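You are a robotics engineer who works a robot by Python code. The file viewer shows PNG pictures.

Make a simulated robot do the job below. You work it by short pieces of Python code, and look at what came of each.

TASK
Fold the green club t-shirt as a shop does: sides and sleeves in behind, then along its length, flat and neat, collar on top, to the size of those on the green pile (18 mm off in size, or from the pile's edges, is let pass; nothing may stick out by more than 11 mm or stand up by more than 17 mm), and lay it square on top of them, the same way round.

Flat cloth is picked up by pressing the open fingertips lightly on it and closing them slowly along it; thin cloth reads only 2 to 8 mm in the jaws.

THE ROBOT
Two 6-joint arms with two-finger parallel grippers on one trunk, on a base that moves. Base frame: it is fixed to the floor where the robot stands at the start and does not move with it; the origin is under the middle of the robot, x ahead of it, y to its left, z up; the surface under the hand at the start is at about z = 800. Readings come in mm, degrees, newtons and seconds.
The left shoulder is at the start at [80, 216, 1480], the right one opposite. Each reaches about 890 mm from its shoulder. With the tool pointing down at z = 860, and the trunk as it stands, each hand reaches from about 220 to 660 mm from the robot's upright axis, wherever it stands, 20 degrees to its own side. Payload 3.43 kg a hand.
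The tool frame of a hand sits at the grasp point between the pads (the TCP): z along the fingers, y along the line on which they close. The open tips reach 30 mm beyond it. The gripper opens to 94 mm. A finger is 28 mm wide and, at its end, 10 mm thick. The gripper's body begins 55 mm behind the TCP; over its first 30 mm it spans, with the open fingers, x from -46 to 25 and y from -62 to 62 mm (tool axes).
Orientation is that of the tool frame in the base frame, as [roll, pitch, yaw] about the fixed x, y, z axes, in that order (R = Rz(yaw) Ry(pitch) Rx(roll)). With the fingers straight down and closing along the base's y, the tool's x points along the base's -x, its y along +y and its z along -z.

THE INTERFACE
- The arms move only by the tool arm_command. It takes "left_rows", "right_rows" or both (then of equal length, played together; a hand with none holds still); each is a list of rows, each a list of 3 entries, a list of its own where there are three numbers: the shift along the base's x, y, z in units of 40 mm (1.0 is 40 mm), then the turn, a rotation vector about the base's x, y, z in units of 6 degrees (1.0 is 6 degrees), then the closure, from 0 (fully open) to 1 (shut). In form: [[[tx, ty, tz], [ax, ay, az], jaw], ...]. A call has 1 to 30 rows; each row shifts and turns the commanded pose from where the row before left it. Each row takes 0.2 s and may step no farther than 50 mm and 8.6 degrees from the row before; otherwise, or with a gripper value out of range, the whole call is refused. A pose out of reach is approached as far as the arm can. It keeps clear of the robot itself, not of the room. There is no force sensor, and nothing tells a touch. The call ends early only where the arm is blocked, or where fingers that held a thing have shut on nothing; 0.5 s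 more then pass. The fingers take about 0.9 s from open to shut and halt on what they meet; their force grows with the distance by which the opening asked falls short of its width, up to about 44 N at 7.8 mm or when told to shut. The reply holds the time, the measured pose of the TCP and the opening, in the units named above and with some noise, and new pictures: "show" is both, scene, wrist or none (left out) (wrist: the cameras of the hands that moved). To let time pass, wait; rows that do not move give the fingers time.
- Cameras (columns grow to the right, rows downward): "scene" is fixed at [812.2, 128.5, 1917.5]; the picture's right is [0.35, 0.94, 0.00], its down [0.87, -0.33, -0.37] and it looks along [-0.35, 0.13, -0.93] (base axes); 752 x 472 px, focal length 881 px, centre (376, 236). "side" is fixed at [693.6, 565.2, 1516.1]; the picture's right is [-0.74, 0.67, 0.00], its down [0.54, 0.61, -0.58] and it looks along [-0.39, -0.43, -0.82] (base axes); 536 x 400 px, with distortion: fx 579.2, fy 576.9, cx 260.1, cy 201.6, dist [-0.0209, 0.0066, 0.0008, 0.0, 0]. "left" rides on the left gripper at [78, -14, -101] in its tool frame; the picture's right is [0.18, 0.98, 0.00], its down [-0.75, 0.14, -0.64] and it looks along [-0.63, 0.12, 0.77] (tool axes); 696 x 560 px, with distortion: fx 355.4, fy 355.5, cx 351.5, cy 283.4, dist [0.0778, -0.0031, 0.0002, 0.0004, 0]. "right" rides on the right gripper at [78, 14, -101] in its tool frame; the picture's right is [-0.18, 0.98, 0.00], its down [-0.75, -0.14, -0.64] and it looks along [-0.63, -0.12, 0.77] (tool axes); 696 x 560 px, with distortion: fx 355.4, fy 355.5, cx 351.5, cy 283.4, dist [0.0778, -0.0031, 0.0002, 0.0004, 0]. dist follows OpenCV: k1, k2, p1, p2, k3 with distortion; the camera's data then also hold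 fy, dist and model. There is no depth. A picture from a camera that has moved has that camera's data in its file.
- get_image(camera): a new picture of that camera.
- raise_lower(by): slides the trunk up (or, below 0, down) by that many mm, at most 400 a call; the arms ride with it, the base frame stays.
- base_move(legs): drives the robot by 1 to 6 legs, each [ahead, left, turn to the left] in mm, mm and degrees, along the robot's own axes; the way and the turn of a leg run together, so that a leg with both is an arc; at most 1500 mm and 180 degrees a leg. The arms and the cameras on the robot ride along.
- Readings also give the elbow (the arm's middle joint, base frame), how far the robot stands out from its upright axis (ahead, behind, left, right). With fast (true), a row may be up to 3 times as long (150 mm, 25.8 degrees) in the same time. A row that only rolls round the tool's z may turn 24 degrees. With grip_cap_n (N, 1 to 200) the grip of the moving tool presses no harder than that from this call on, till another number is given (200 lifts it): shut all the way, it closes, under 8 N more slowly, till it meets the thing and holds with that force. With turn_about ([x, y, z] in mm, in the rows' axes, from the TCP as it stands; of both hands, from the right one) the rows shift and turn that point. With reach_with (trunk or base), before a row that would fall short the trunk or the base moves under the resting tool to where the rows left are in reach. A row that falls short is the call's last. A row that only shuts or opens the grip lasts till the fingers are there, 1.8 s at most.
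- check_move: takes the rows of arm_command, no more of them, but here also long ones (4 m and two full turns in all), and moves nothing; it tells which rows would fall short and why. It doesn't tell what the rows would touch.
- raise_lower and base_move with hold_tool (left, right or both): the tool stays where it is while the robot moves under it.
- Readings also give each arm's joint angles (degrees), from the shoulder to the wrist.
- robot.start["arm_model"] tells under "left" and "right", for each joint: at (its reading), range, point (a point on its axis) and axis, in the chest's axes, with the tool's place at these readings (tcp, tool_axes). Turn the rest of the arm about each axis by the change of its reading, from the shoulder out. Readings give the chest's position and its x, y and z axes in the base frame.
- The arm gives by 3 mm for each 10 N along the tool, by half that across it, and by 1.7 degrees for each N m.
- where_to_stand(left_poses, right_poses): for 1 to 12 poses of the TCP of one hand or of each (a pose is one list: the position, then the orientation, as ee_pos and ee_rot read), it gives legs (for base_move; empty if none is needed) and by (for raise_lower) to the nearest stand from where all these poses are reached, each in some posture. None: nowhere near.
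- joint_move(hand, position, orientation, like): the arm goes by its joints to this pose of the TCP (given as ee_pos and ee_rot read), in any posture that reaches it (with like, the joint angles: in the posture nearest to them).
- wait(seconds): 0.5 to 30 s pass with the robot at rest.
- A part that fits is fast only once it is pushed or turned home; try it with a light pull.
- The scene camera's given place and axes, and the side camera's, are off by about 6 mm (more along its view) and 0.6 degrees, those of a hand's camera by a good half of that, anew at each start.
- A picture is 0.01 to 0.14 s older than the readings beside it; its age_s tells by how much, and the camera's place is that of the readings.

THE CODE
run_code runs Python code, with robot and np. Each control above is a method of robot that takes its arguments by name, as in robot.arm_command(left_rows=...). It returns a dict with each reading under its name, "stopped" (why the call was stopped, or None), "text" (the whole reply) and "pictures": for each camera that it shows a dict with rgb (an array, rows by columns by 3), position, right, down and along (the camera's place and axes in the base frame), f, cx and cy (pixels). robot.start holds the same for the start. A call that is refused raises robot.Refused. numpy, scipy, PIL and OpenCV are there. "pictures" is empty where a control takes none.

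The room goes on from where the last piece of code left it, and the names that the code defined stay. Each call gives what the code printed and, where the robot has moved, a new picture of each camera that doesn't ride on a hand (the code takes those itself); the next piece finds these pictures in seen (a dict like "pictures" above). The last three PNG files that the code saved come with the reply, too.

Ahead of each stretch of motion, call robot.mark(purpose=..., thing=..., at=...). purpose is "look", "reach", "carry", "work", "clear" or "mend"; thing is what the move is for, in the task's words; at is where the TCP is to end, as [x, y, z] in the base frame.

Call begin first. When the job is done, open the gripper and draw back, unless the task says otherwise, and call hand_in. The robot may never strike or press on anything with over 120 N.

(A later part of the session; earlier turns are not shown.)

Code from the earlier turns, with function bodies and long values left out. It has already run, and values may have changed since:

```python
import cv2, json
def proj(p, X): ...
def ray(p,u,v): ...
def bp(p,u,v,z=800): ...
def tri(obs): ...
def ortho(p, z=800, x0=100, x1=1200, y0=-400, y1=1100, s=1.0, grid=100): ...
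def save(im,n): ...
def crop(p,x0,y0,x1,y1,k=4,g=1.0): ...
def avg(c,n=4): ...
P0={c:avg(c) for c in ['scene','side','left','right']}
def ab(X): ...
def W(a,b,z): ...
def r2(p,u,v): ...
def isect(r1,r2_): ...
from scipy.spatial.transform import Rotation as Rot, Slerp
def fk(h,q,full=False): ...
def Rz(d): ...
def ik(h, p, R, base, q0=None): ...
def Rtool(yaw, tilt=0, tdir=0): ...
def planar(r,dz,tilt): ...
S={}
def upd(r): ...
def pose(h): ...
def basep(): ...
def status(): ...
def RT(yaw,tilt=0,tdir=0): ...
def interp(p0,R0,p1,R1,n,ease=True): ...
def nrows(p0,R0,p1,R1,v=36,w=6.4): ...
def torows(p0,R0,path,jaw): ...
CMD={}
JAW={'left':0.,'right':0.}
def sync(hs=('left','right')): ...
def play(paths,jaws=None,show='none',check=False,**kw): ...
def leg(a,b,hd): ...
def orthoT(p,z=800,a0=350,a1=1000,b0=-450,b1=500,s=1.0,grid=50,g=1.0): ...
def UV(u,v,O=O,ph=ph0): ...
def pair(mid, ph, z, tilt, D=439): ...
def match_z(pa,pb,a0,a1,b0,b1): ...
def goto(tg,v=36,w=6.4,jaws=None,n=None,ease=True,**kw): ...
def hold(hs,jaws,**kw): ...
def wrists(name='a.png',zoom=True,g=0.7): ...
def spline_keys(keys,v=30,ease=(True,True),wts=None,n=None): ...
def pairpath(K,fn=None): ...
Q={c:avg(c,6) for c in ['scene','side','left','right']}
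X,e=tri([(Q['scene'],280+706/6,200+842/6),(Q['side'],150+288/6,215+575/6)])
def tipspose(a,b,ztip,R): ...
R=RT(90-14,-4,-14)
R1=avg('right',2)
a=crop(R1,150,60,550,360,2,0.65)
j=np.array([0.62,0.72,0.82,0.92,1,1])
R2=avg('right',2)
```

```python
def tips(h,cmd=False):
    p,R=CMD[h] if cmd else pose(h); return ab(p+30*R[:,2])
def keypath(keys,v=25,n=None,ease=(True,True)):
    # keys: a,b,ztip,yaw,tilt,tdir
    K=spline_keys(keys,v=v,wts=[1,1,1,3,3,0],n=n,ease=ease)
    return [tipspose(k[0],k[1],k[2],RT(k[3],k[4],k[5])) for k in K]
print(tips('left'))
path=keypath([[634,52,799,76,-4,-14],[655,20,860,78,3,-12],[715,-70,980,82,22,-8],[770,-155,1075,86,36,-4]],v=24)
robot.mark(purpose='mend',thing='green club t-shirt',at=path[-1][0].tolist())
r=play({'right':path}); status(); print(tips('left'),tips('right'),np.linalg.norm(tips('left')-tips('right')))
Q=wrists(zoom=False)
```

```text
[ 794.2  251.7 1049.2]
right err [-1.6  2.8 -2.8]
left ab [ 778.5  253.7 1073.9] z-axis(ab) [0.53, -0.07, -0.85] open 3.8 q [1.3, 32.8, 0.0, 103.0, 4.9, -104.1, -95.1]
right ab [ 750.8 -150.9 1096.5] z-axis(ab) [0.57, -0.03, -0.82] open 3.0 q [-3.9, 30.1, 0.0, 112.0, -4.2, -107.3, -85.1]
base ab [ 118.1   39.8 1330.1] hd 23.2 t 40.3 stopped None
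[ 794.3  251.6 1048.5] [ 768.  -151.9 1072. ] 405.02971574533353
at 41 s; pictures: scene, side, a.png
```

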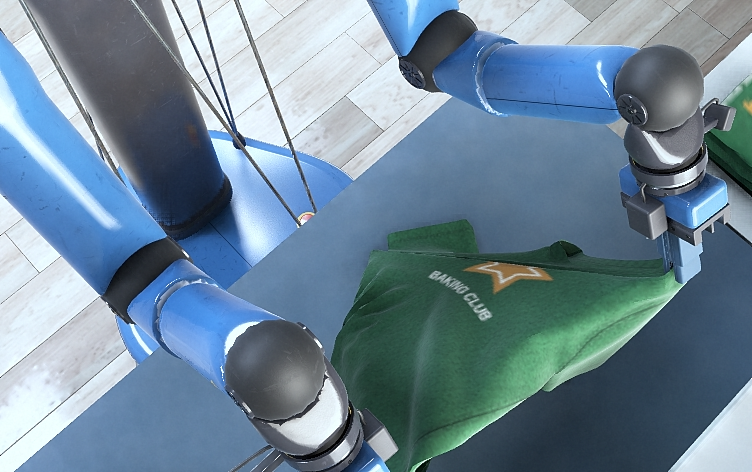

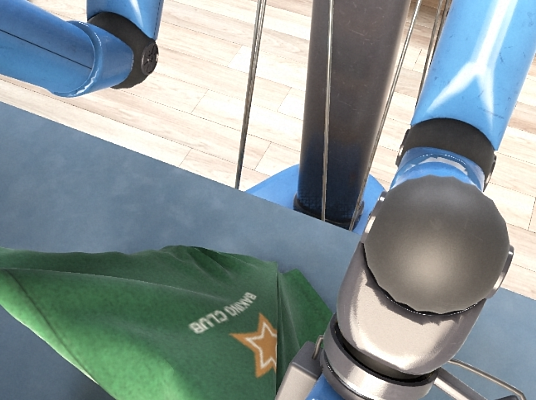

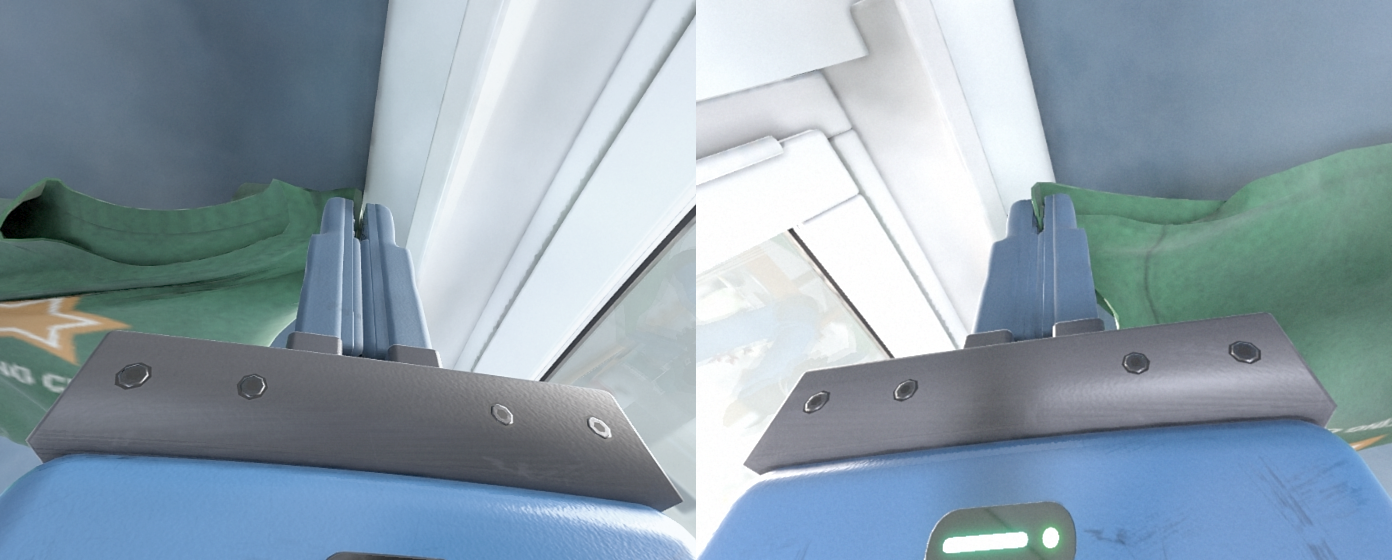

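```python
def both(kl,kr,v=25,ease=(True,True),n=None):
    kl=np.array(kl,float);kr=np.array(kr,float)
    K=spline_keys(np.hstack([kl,kr]),v=v,ease=ease,wts=np.array([1,1,1,3,3,0]*2)*0.72,n=n)
    f=lambda k:tipspose(k[0],k[1],k[2],RT(k[3],k[4],k[5]))
    o={'left':[f(k[:6]) for k in K],'right':[f(k[6:]) for k in K]}
    print('n',len(K),'dist',np.linalg.norm(K[:,:3]-K[:,6:9],axis=1))
    return o
def ikcheck(paths,step=2,base=None):
    for h in paths:
        q=S[h+'_joint angles']; Qs=[];es=[]
        for p,R in paths[h][::step]+[paths[h][-1]]:
            q,e,_=ik(h,p,R,base or basep(),q); Qs.append(q); es.append(e)
        print(h,'maxerr',round(max(es),1),'qmin',np.min(Qs,0),'qmax',np.max(Qs,0))
kl=[[*tips('left',True),-96.5,32,-7],[815,255,1120,-93,42,-3],[835,258,1185,-90,50,0]]
kr=[[770,-155,1075,86,36,-4],[805,-159,1160,88,46,-2],[835,-162,1235,90,55,0]]
paths=both(kl,kr,v=20); ikcheck(paths)
r=play(paths); status(); print(tips('left'),tips('right'),np.linalg.norm(tips('left')-tips('right')))
Q=wrists(zoom=False)
```

```text
n 11 dist [409.2 410.2 411.7 413.3 414.8 416.4 418.  419.6 421.3 422.4 423. ]
left maxerr 0.0 qmin [   0.1   33.     0.   103.6    0.2 -104.   -95.3] qmax [  1.1  41.    0.  108.6   4.5 -99.6 -90.1]
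right maxerr 0.0 qmin [  -3.7   30.4    0.   111.4   -4.9 -106.9  -89.3] qmax [  -1.5   44.1    0.   113.3   -1.5 -100.6  -85.2]
left err [  5.4  -2.8 -12.4]
right err [  2.5   9.1 -17.4]
left ab [ 817.4  255.2 1191.9] z-axis(ab) [0.74, -0.01, -0.67] open 4.8 q [-0.1, 41.1, 0.0, 107.2, 0.3, -100.4, -90.8]
right ab [ 812.9 -152.9 1234.8] z-axis(ab) [0.78, 0.03, -0.62] open 3.0 q [-1.8, 43.9, 0.0, 110.0, 0.4, -102.1, -89.3]
base ab [ 118.3   39.7 1330. ] hd 23.2 t 43.7 stopped None
[ 839.6  255.  1171.7] [ 836.4 -152.  1216.2] 409.4280081624904
at 44 s; pictures: scene, side, a.png
```

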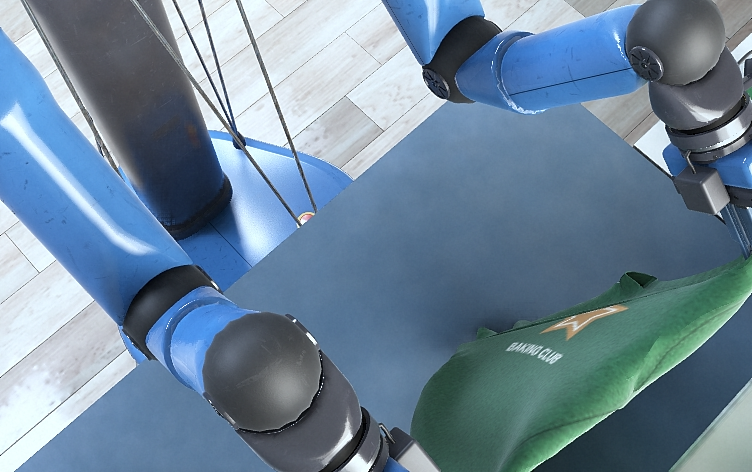

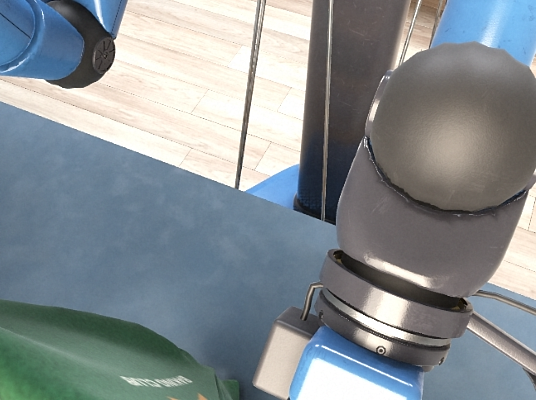

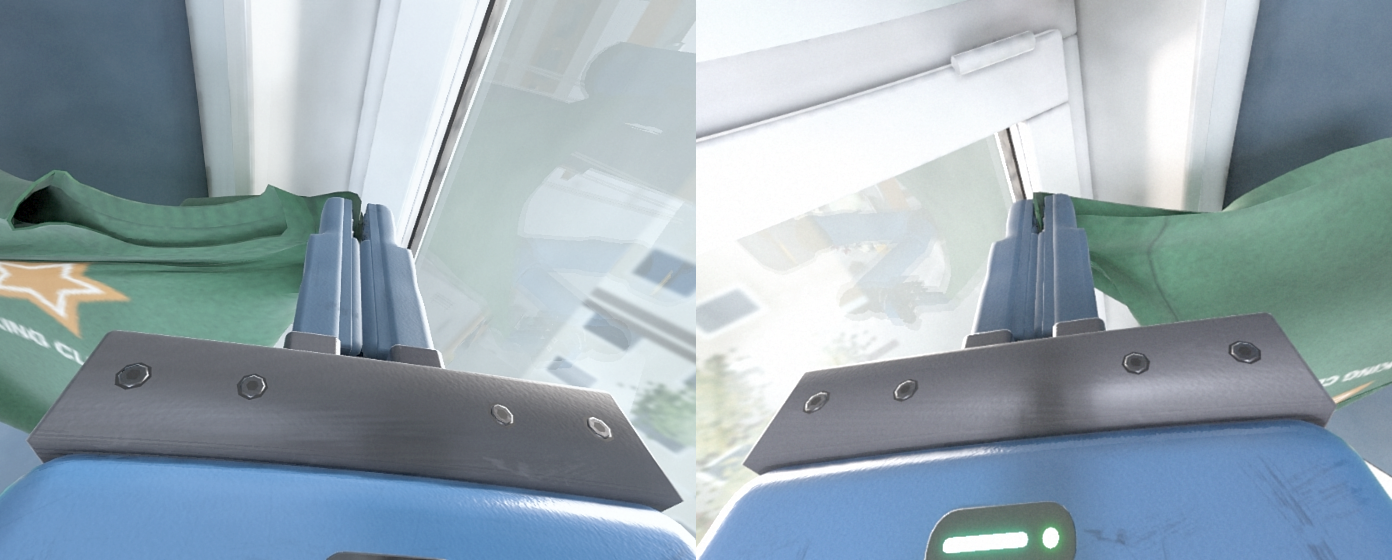

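```python
r=upd(robot.wait(seconds=0.5)); status()
for h in ['left','right']: print(h,ab(pose(h)[0]-CMD[h][0]),np.degrees(ab(Rot.from_matrix(pose(h)[1]@CMD[h][1].T).as_rotvec())))
Q={c:avg(c,3) for c in ['scene','side','left','right']}
save(crop(Q['scene'],380,220,752,472,4,0.65),'a.png'); save(np.hstack([crop(Q['left'],0,120,400,460,2,0.8),crop(Q['right'],296,120,696,460,2,0.8)]),'b.png')
```

```text
left ab [ 817.4  255.2 1191.6] z-axis(ab) [0.74, -0.01, -0.67] open 4.8 q [-0.1, 41.0, 0.0, 107.2, 0.3, -100.3, -90.8]
right ab [ 812.9 -152.9 1234.8] z-axis(ab) [0.78, 0.03, -0.62] open 3.0 q [-1.8, 43.9, 0.0, 110.0, 0.4, -102.1, -89.3]
base ab [ 118.3   39.7 1330.1] hd 23.2 t 44.9 stopped None
left [  5.4  -2.8 -12.7] [ 0.4  2.3 -0.9]
right [  2.4   9.1 -17.4] [0.6 3.4 1.8]
at 45 s; pictures: scene, side, a.png, b.png
```

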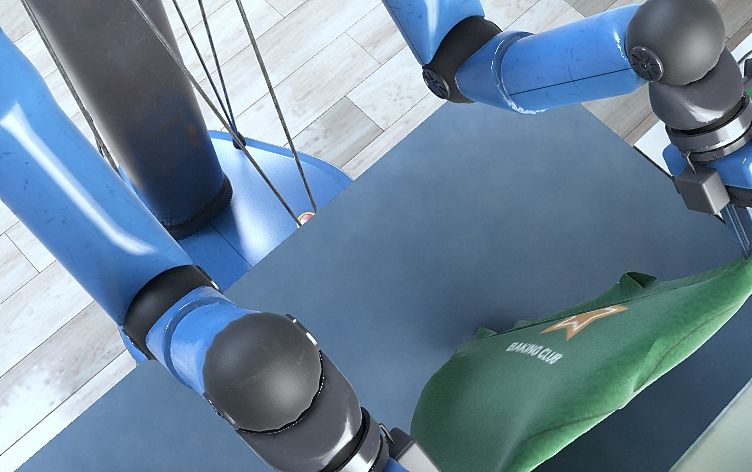

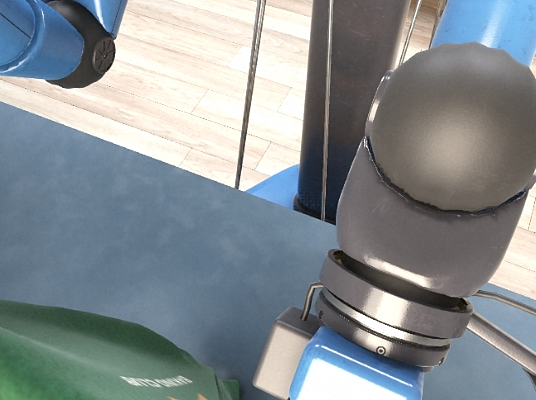

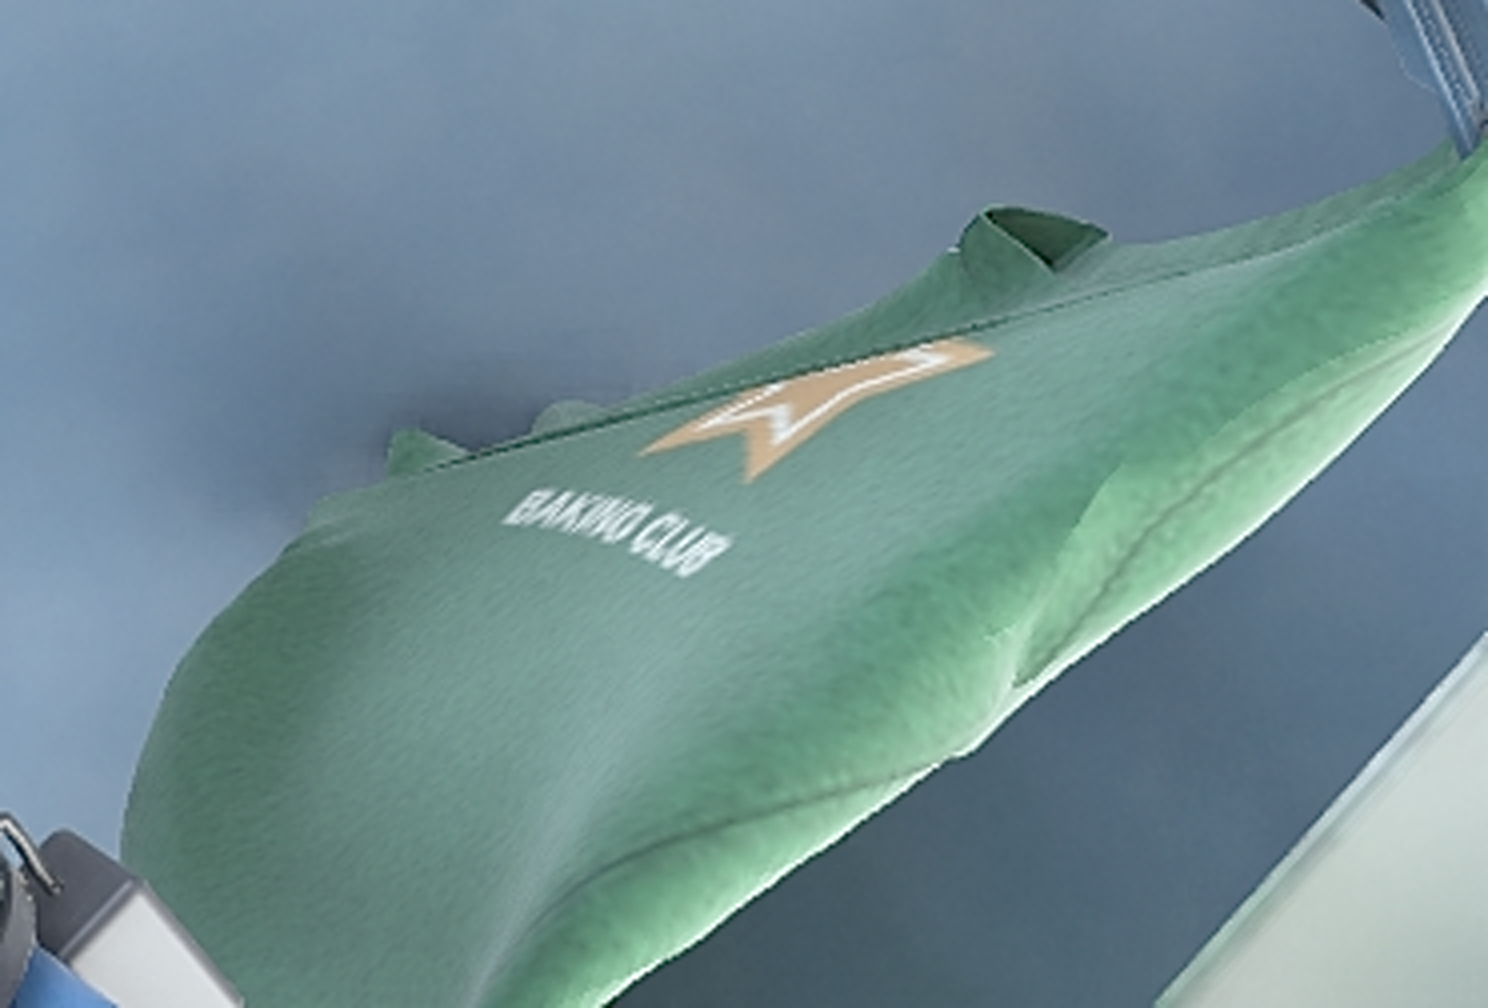

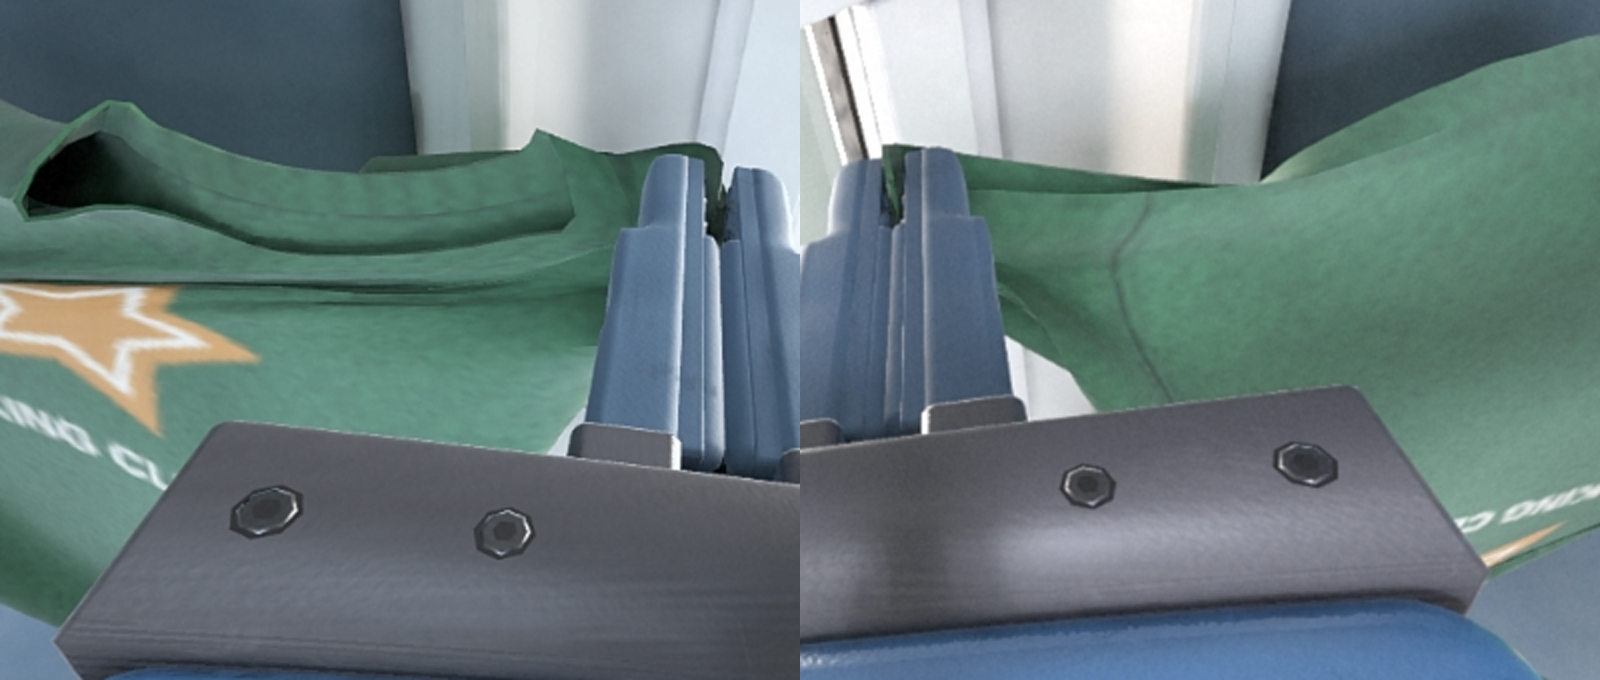

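```python
save(crop(Q['side'],0,280,300,400,5,0.65),'a.png')
def pt(obs):
    X,e=tri(obs); print(ab(X),e); return ab(X)
pt([(Q['scene'],380+510/4,220+505/4),(Q['side'],190,383)])
pt([(Q['scene'],380+725/4,220+562/4),(Q['side'],122,379)])
pt([(Q['scene'],380+748/4,220+483/4),(Q['left'],162/2,120+437/2)])
pt([(Q['scene'],380+997/4,220+350/4),(Q['left'],263/2,120+360/2)])
pt([(Q['scene'],380+397/4,220+432/4),(Q['side'],239,382)])
pt([(Q['scene'],380+990/4,220+208/4),(Q['left'],112/2,120+100/2)])
```

```text
[711.4  99.2 904.4] [array([0.4, 0.9]), array([ 0.7, -0.8])]
[ 769.6   84.3 1053.1] [array([-0.5, -0.7]), array([-0.7,  0.8])]
[ 759.1  113.  1025.6] [array([-0.5, -0.3]), array([ 1.1, -0.5])]
[ 781.6  168.9 1069.1] [array([-0.2, -0. ]), array([ 0.4, -0.1])]
[657.  125.3 786.7] [array([-0.1, -0.1]), array([-0.1,  0.1])]
[ 766.7  223.8 1019.8] [array([11.9,  6. ]), array([-31.4,  10.3])]
at 45 s; pictures: a.png
```

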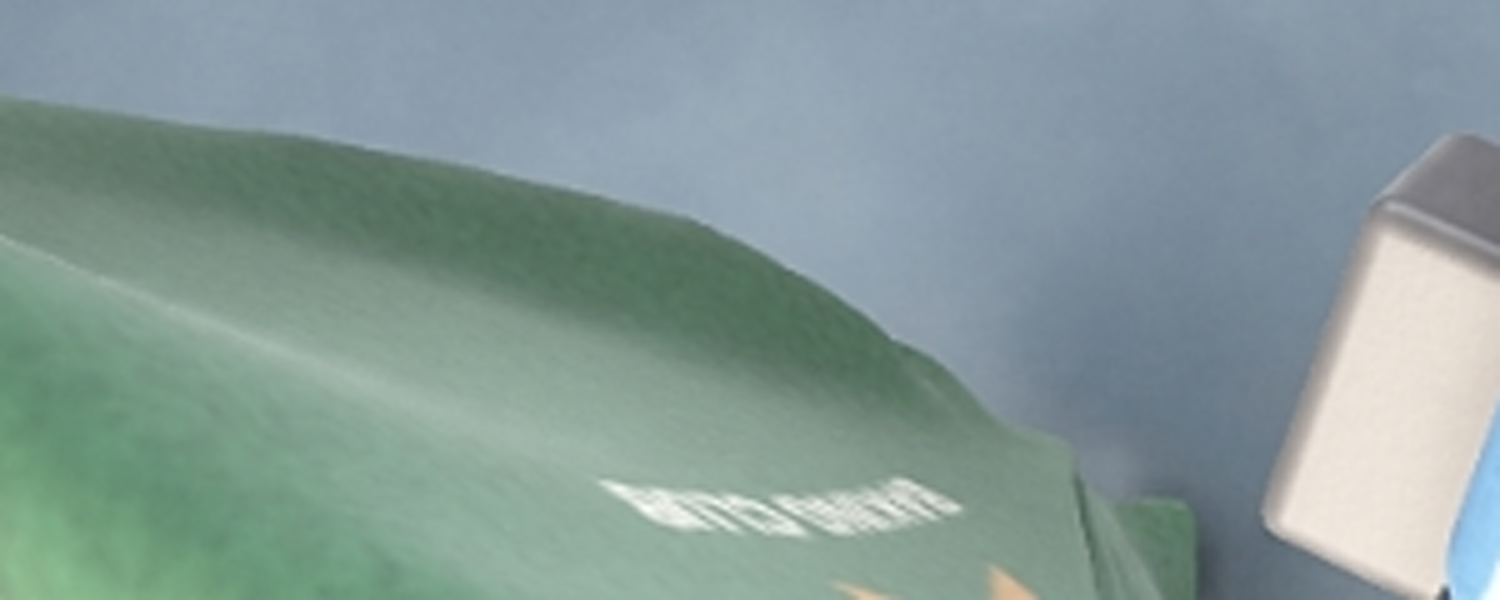

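```python
A=avg('scene',8); A2=avg('side',8)
r=upd(robot.wait(seconds=2)); status()
B=avg('scene',8); B2=avg('side',8)
print([ab(bp(B,457,345,z)) for z in (800,850,900)])
d=np.clip(np.abs(A['rgb'].astype(int)-B['rgb'].astype(int))*6,0,255).astype('u1')
save(np.hstack([crop(B,340,220,560,400,4,0.6),cv2.resize(d[220:400,340:560],None,fx=4,fy=4)]),'a.png')
save(np.hstack([crop(B2,170,330,270,400,8,0.6),crop(P0['side'],240,225,340,295,8,0.6)]),'b.png')
save(np.hstack([crop(P0['scene'],340,200,440,290,8,0.6),crop(P0['left'],170,100,270,190,8,0.9)]),'c.png')
```

```text
left ab [ 817.4  255.2 1191.4] z-axis(ab) [0.74, -0.01, -0.67] open 4.8 q [-0.1, 41.0, 0.0, 107.2, 0.3, -100.3, -90.8]
right ab [ 812.8 -153.  1234.6] z-axis(ab) [0.78, 0.03, -0.62] open 3.0 q [-1.8, 43.9, 0.0, 110.0, 0.4, -102.1, -89.3]
base ab [ 118.3   39.7 1330.1] hd 23.2 t 46.9 stopped None
[array([654.8,  83.8, 800. ]), array([661.2,  71.2, 850. ]), array([667.6,  58.6, 900. ])]
at 47 s; pictures: scene, side, a.png, b.png, c.png
```

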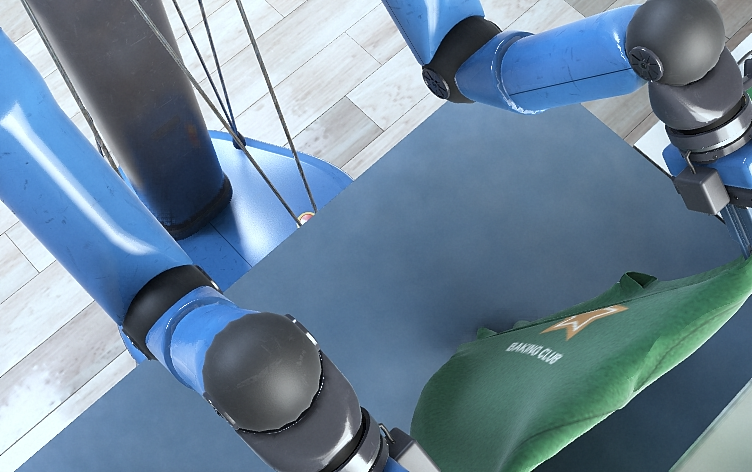

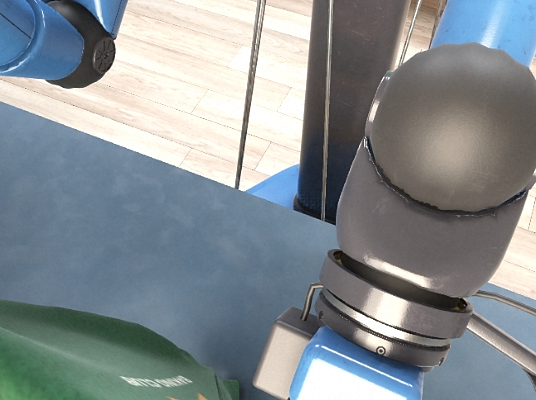

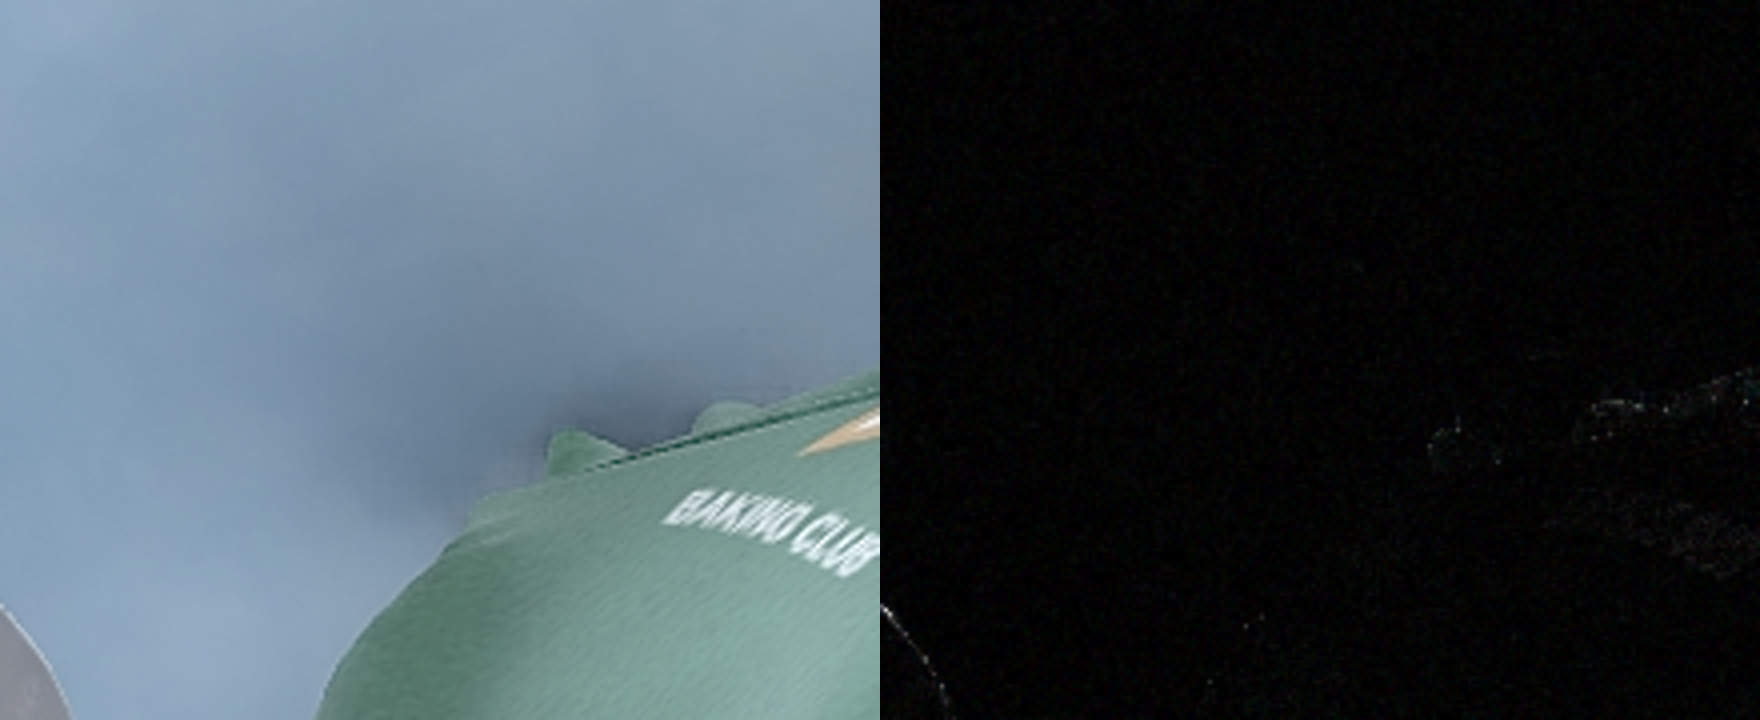

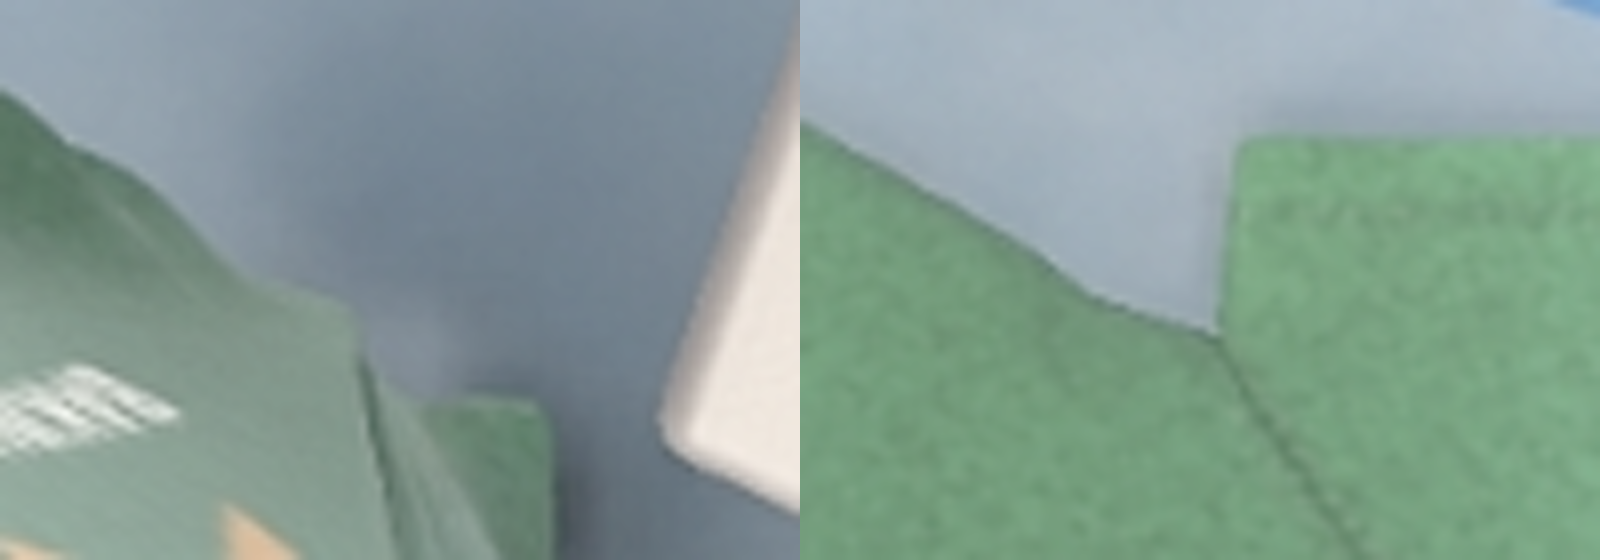

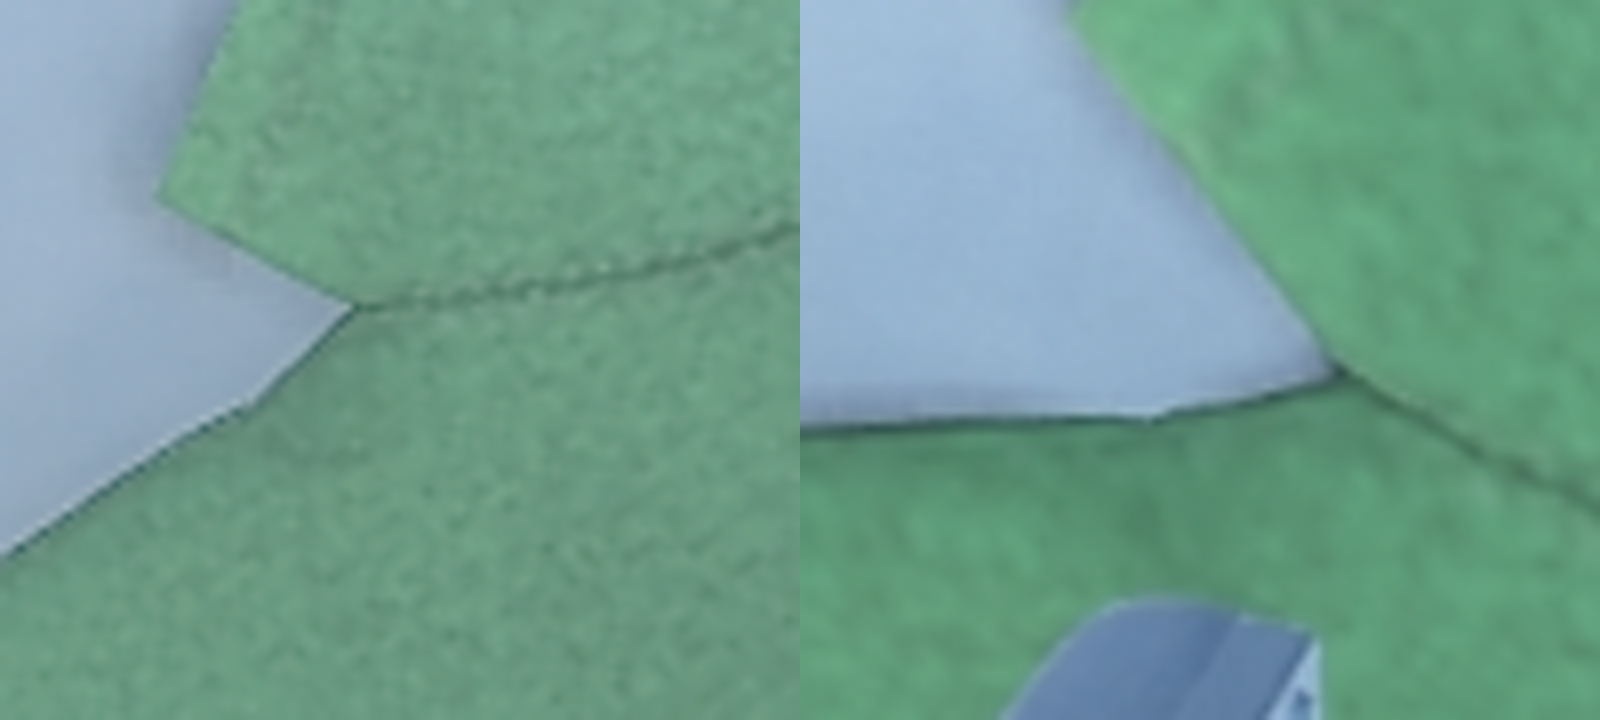

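```python
a=orthoT(P0['scene'],0,-1300,500,-1000,1000,2.5,grid=200); b=orthoT(P0['side'],0,-1300,500,-1000,1000,2.5,grid=200)
save(np.hstack([a,b]),'a.png')
for uv in [(500,5),(535,15),(0,0),(22,2),(0,20),(260,0)]: print(uv,ab(bp(P0['side'],*uv,0)))
save(crop(P0['side'],0,0,536,120,3,1.5),'b.png')
```

```text
(500, 5) [-1482.6   280.4     0. ]
(535, 15) [-1477.7   428.      0. ]
(0, 0) [ -604.4 -1674.      0. ]
(22, 2) [ -632.9 -1578.1     0. ]
(0, 20) [ -495.7 -1582.8     0. ]
(260, 0) [-1074.7  -658.8     0. ]
at 47 s; pictures: a.png, b.png
```

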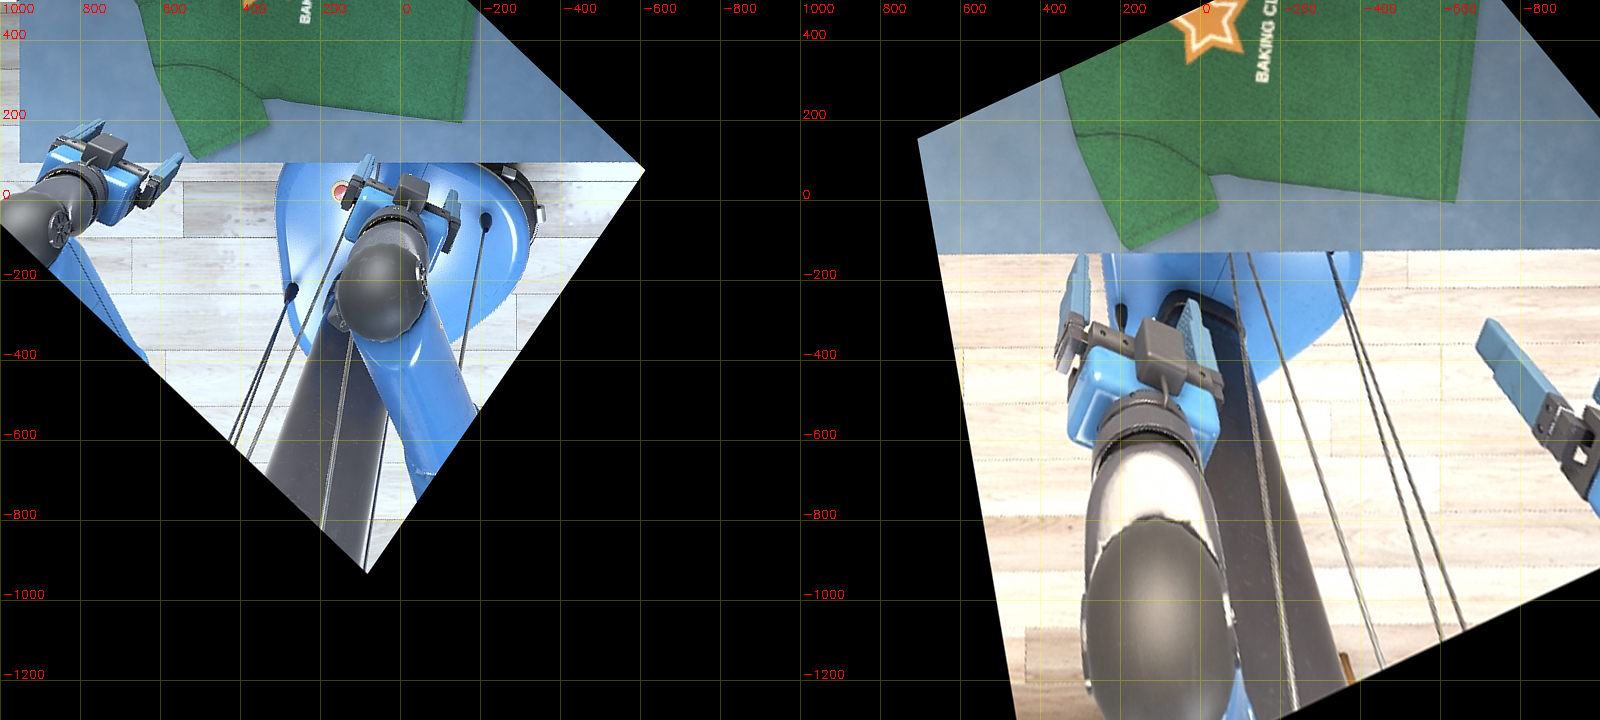

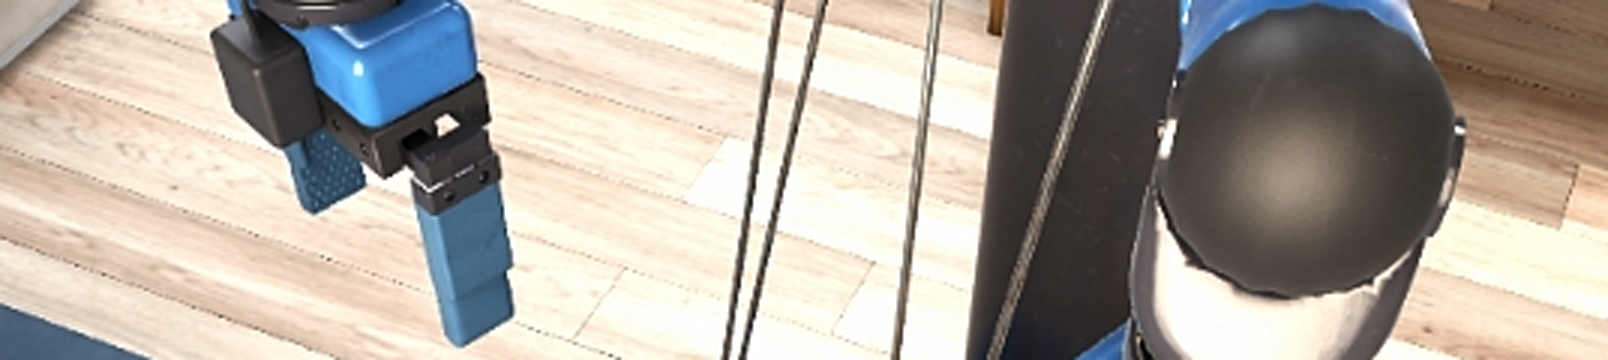

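```python
kl=[[835,258,1185,-90,50,0],[720,256,1090,-90,53,0],[560,255,985,-90,52,0]]
kr=[[835,-162,1235,90,55,0],[705,-158,1130,90,55,0],[530,-156,1015,90,54,0]]
paths=both(kl,kr,v=26); ikcheck(paths)
robot.mark(purpose='mend',thing='green club t-shirt, caught at the side seam',at=paths['left'][-1][0].tolist())
r=play(paths); status(); print(tips('left'),tips('right'),np.linalg.norm(tips('left')-tips('right')))
Q=wrists(zoom=False)
```

```text
n 17 dist [422.5 421.6 420.4 419.3 418.2 417.3 416.6 416.  415.4 414.9 414.5 414.  413.7 413.4 413.3 413.2 413.2]
left maxerr 0.0 qmin [ -0.4 -22.7   0.  110.1  -0.1 -99.5 -90.1] qmax [  0.1  39.6   0.  146.9   0.2 -72.2 -89.8]
right maxerr 38.1 qmin [ -10.1  -28.7    0.   113.   -11.4 -101.5  -89.2] qmax [ -1.6  42.8   0.  147.   -1.5 -61.4 -79. ]
left err [85.5  4.2 54.6]
right err [99.2 -0.3 56.6]
left ab [ 621.9  259.2 1058.1] z-axis(ab) [0.81, 0.02, -0.58] open 3.6 q [-0.1, -3.3, 0.0, 141.1, -1.1, -83.3, -89.2]
right ab [ 605.  -156.3 1089.2] z-axis(ab) [0.82, 0.0, -0.57] open 2.7 q [-4.4, -1.5, 0.0, 146.7, -3.6, -90.1, -87.3]
base ab [ 118.4   39.7 1330.2] hd 23.2 t 50.4 stopped None
[ 646.3  259.8 1040.7] [ 629.6 -156.2 1072. ] 417.5111589928008
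at 51 s; pictures: scene, side, a.png
```

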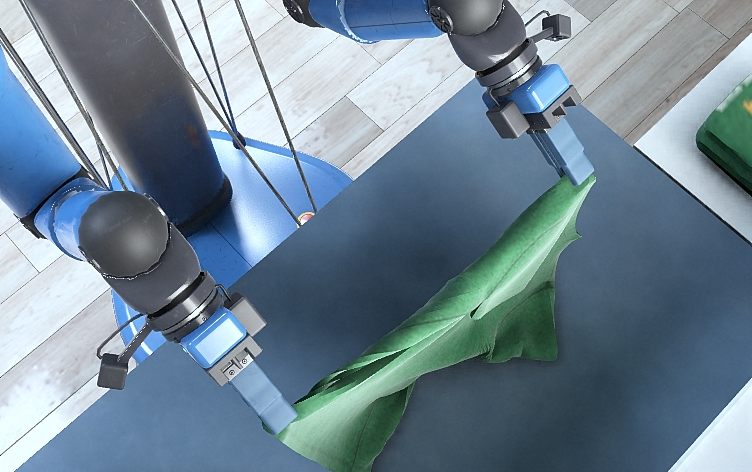

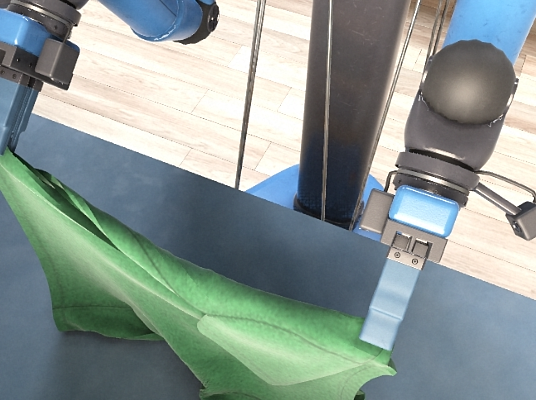

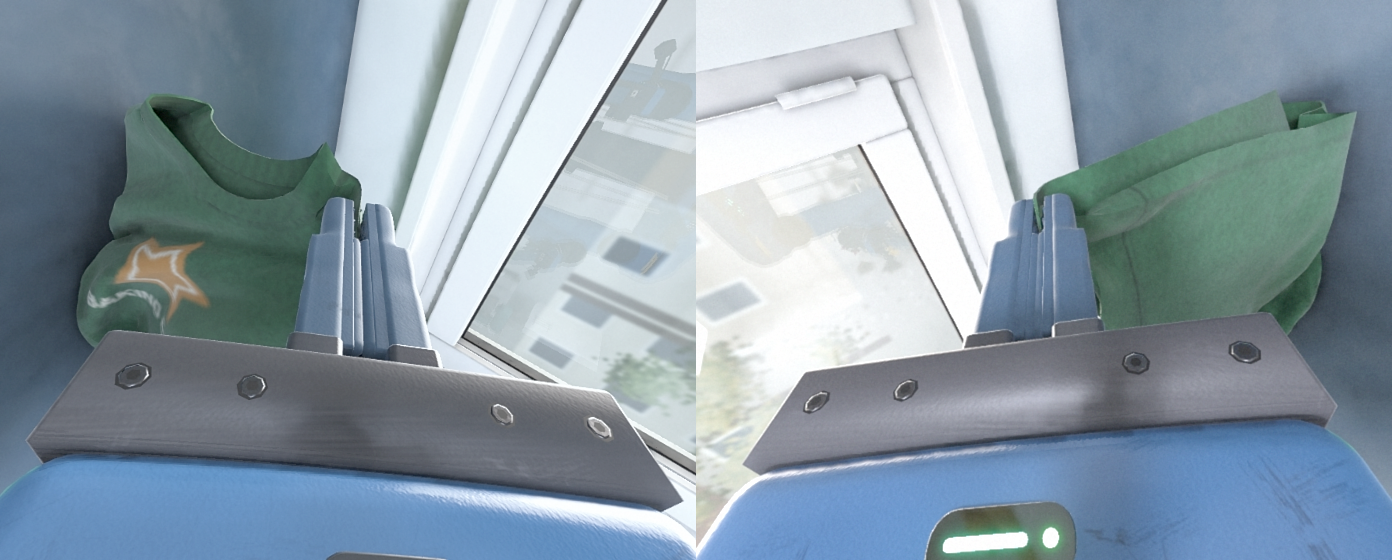

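```python
print(r['text'][-500:]); sync()
def rel(h):
    b=basep(); return Rz(-b[2])@(pose(h)[0]-[b[0],b[1],b[3]])
rel0={h:rel(h) for h in ['left','right']}
robot.mark(purpose='mend',thing='green club t-shirt, caught at the side seam',at=W(50,259,1058).tolist())
r=upd(robot.base_move(legs=[[-380,0,0]])); status()
print({h:rel(h)-rel0[h] for h in rel0})
Q=wrists(zoom=False)
```

```text
oached as far as the arm can: row 12 (row 12: joint 3 at its end (1 is at the shoulder); short by 13.0 mm and 0.0 degrees)
left joints allow a turn about the tool's z of: [80.0, -260.0]
right joints allow a turn about the tool's z of: [260.0, -80.0]
trunk travel left (down, up): [-662.0, 178.0]
robot x, y, heading: [93.5, 82.7, 23.2]
stands out: [540.0, 410.0, 380.0, 370.0]
chest position: [93.0, 83.6, 1330.2]
chest axes: [[0.9206, 0.3905, -0.0005], [-0.3905, 0.9206, 0.0], [0.0004, 0.0002, 1.0]]
left ab [ 248.8  255.2 1050. ] z-axis(ab) [0.81, 0.01, -0.59] open 3.6 q [-0.5, -2.9, 0.0, 139.9, -1.0, -82.6, -89.0]
right ab [ 229.9 -153.6 1082. ] z-axis(ab) [0.81, 0.01, -0.58] open 2.7 q [-4.5, -1.0, 0.0, 145.6, -2.9, -90.0, -87.2]
base ab [-268.7   39.7 1330.1] hd 22.9 t 54.5 stopped None
{'left': array([12.8, -1.4, -8. ]), 'right': array([13. ,  5.3, -7.1])}
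at 56 s; pictures: scene, side, a.png
```

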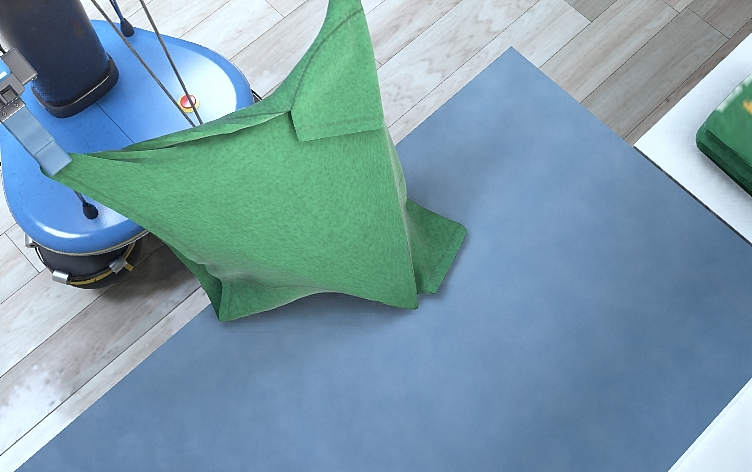

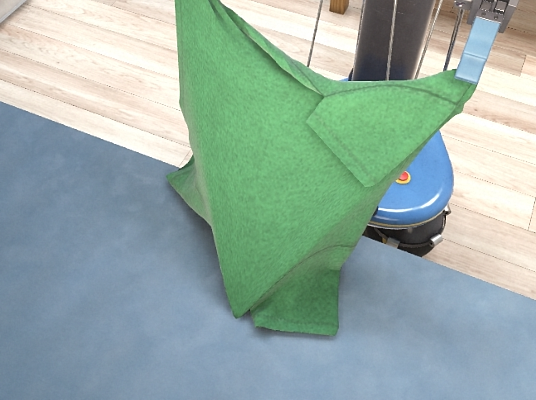

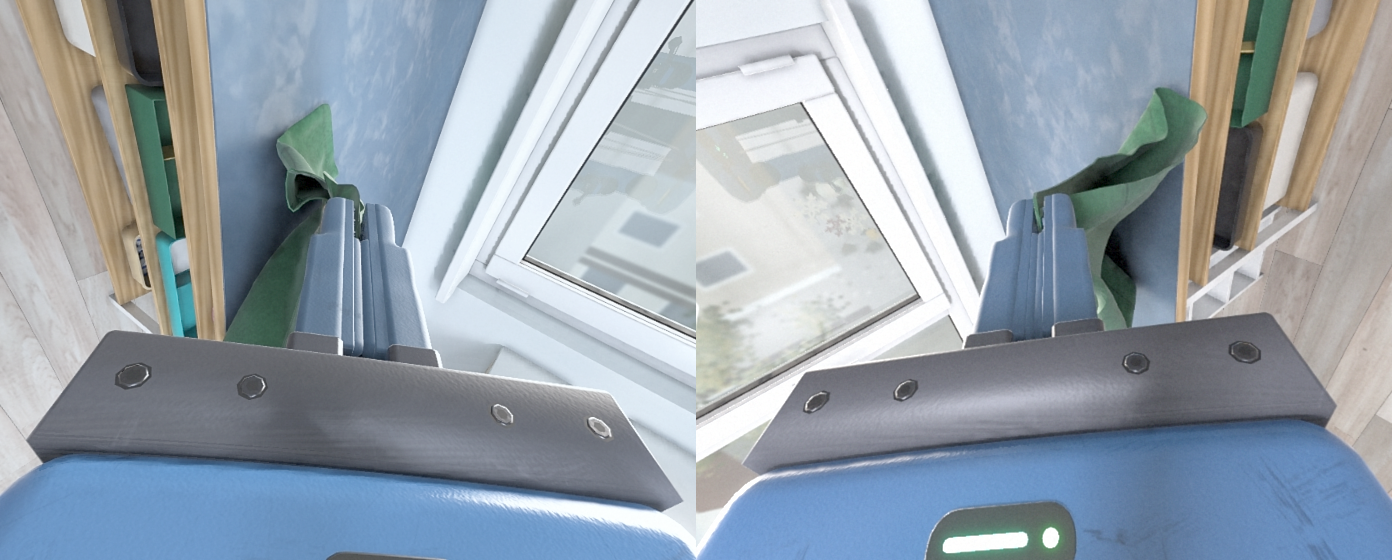

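```python
print(ab(bp(seen['scene'],416,308,800)))
r=upd(robot.base_move(legs=[[-215,0,0]])); status()
print({h:rel(h)-rel0[h] for h in rel0})
Q=wrists(zoom=False)
```

```text
[582.1  80.5 800. ]
left ab [  50.3  252.8 1044.8] z-axis(ab) [0.81, 0.0, -0.59] open 3.4 q [-0.9, -2.7, 0.0, 138.6, -1.0, -81.5, -88.9]
right ab [  30.4 -149.8 1077.1] z-axis(ab) [0.81, 0.02, -0.59] open 2.7 q [-4.6, -1.1, 0.0, 144.5, -2.3, -88.8, -87.2]
base ab [-470.1   41.  1330.1] hd 22.8 t 58.4 stopped None
{'left': array([ 15.4,  -4.2, -13.2]), 'right': array([ 15.2,   8.5, -12. ])}
at 61 s; pictures: scene, side, a.png
```

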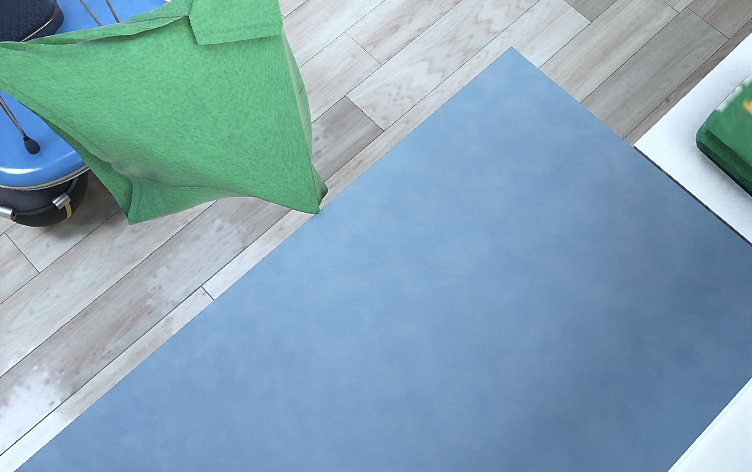

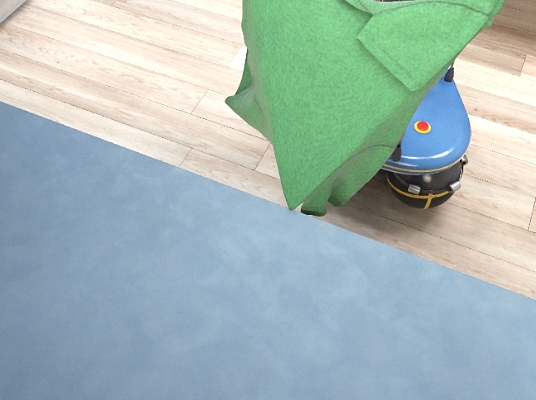

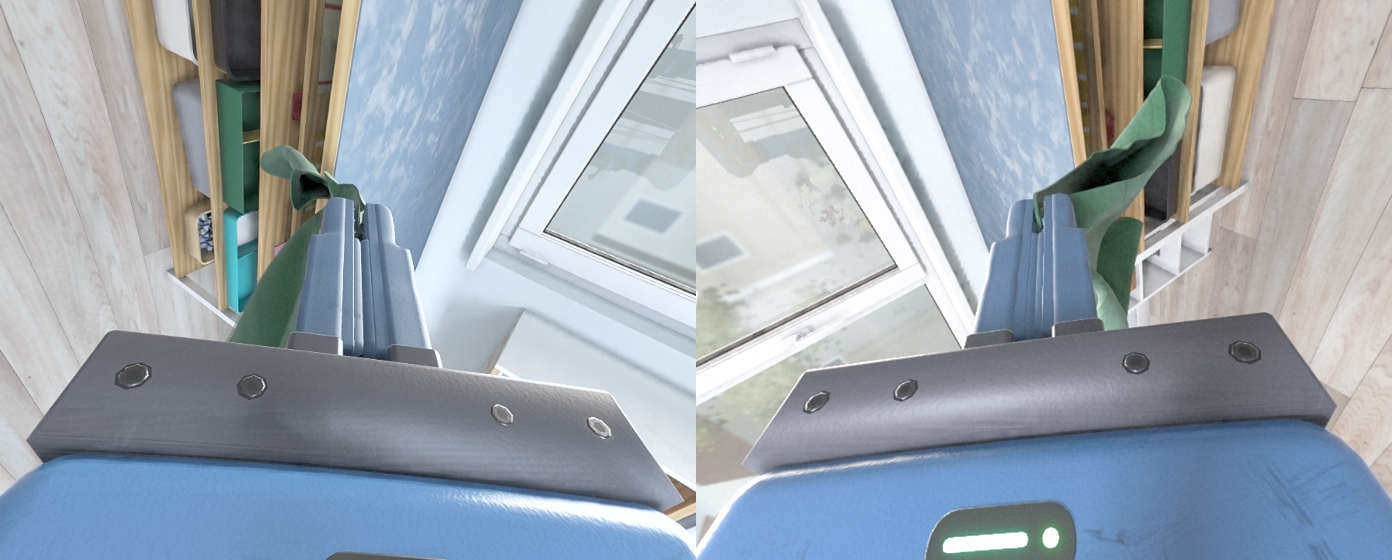

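```python
B=avg('scene',6); B2=avg('side',6)
print(ab(bp(B,318,213,800)),ab(bp(B,300,226,800)))
save(np.hstack([crop(B,280,170,360,240,10,0.9),crop(B2,260,170,340,240,10,0.9)]),'a.png')
save(np.hstack([crop(Q['left'],280,0,400,180,6,1),crop(Q['right'],320,0,440,180,6,1)]),'b.png')
```

```text
[390.9  78.8 800. ] [388.2  47.8 800. ]
at 61 s; pictures: a.png, b.png
```

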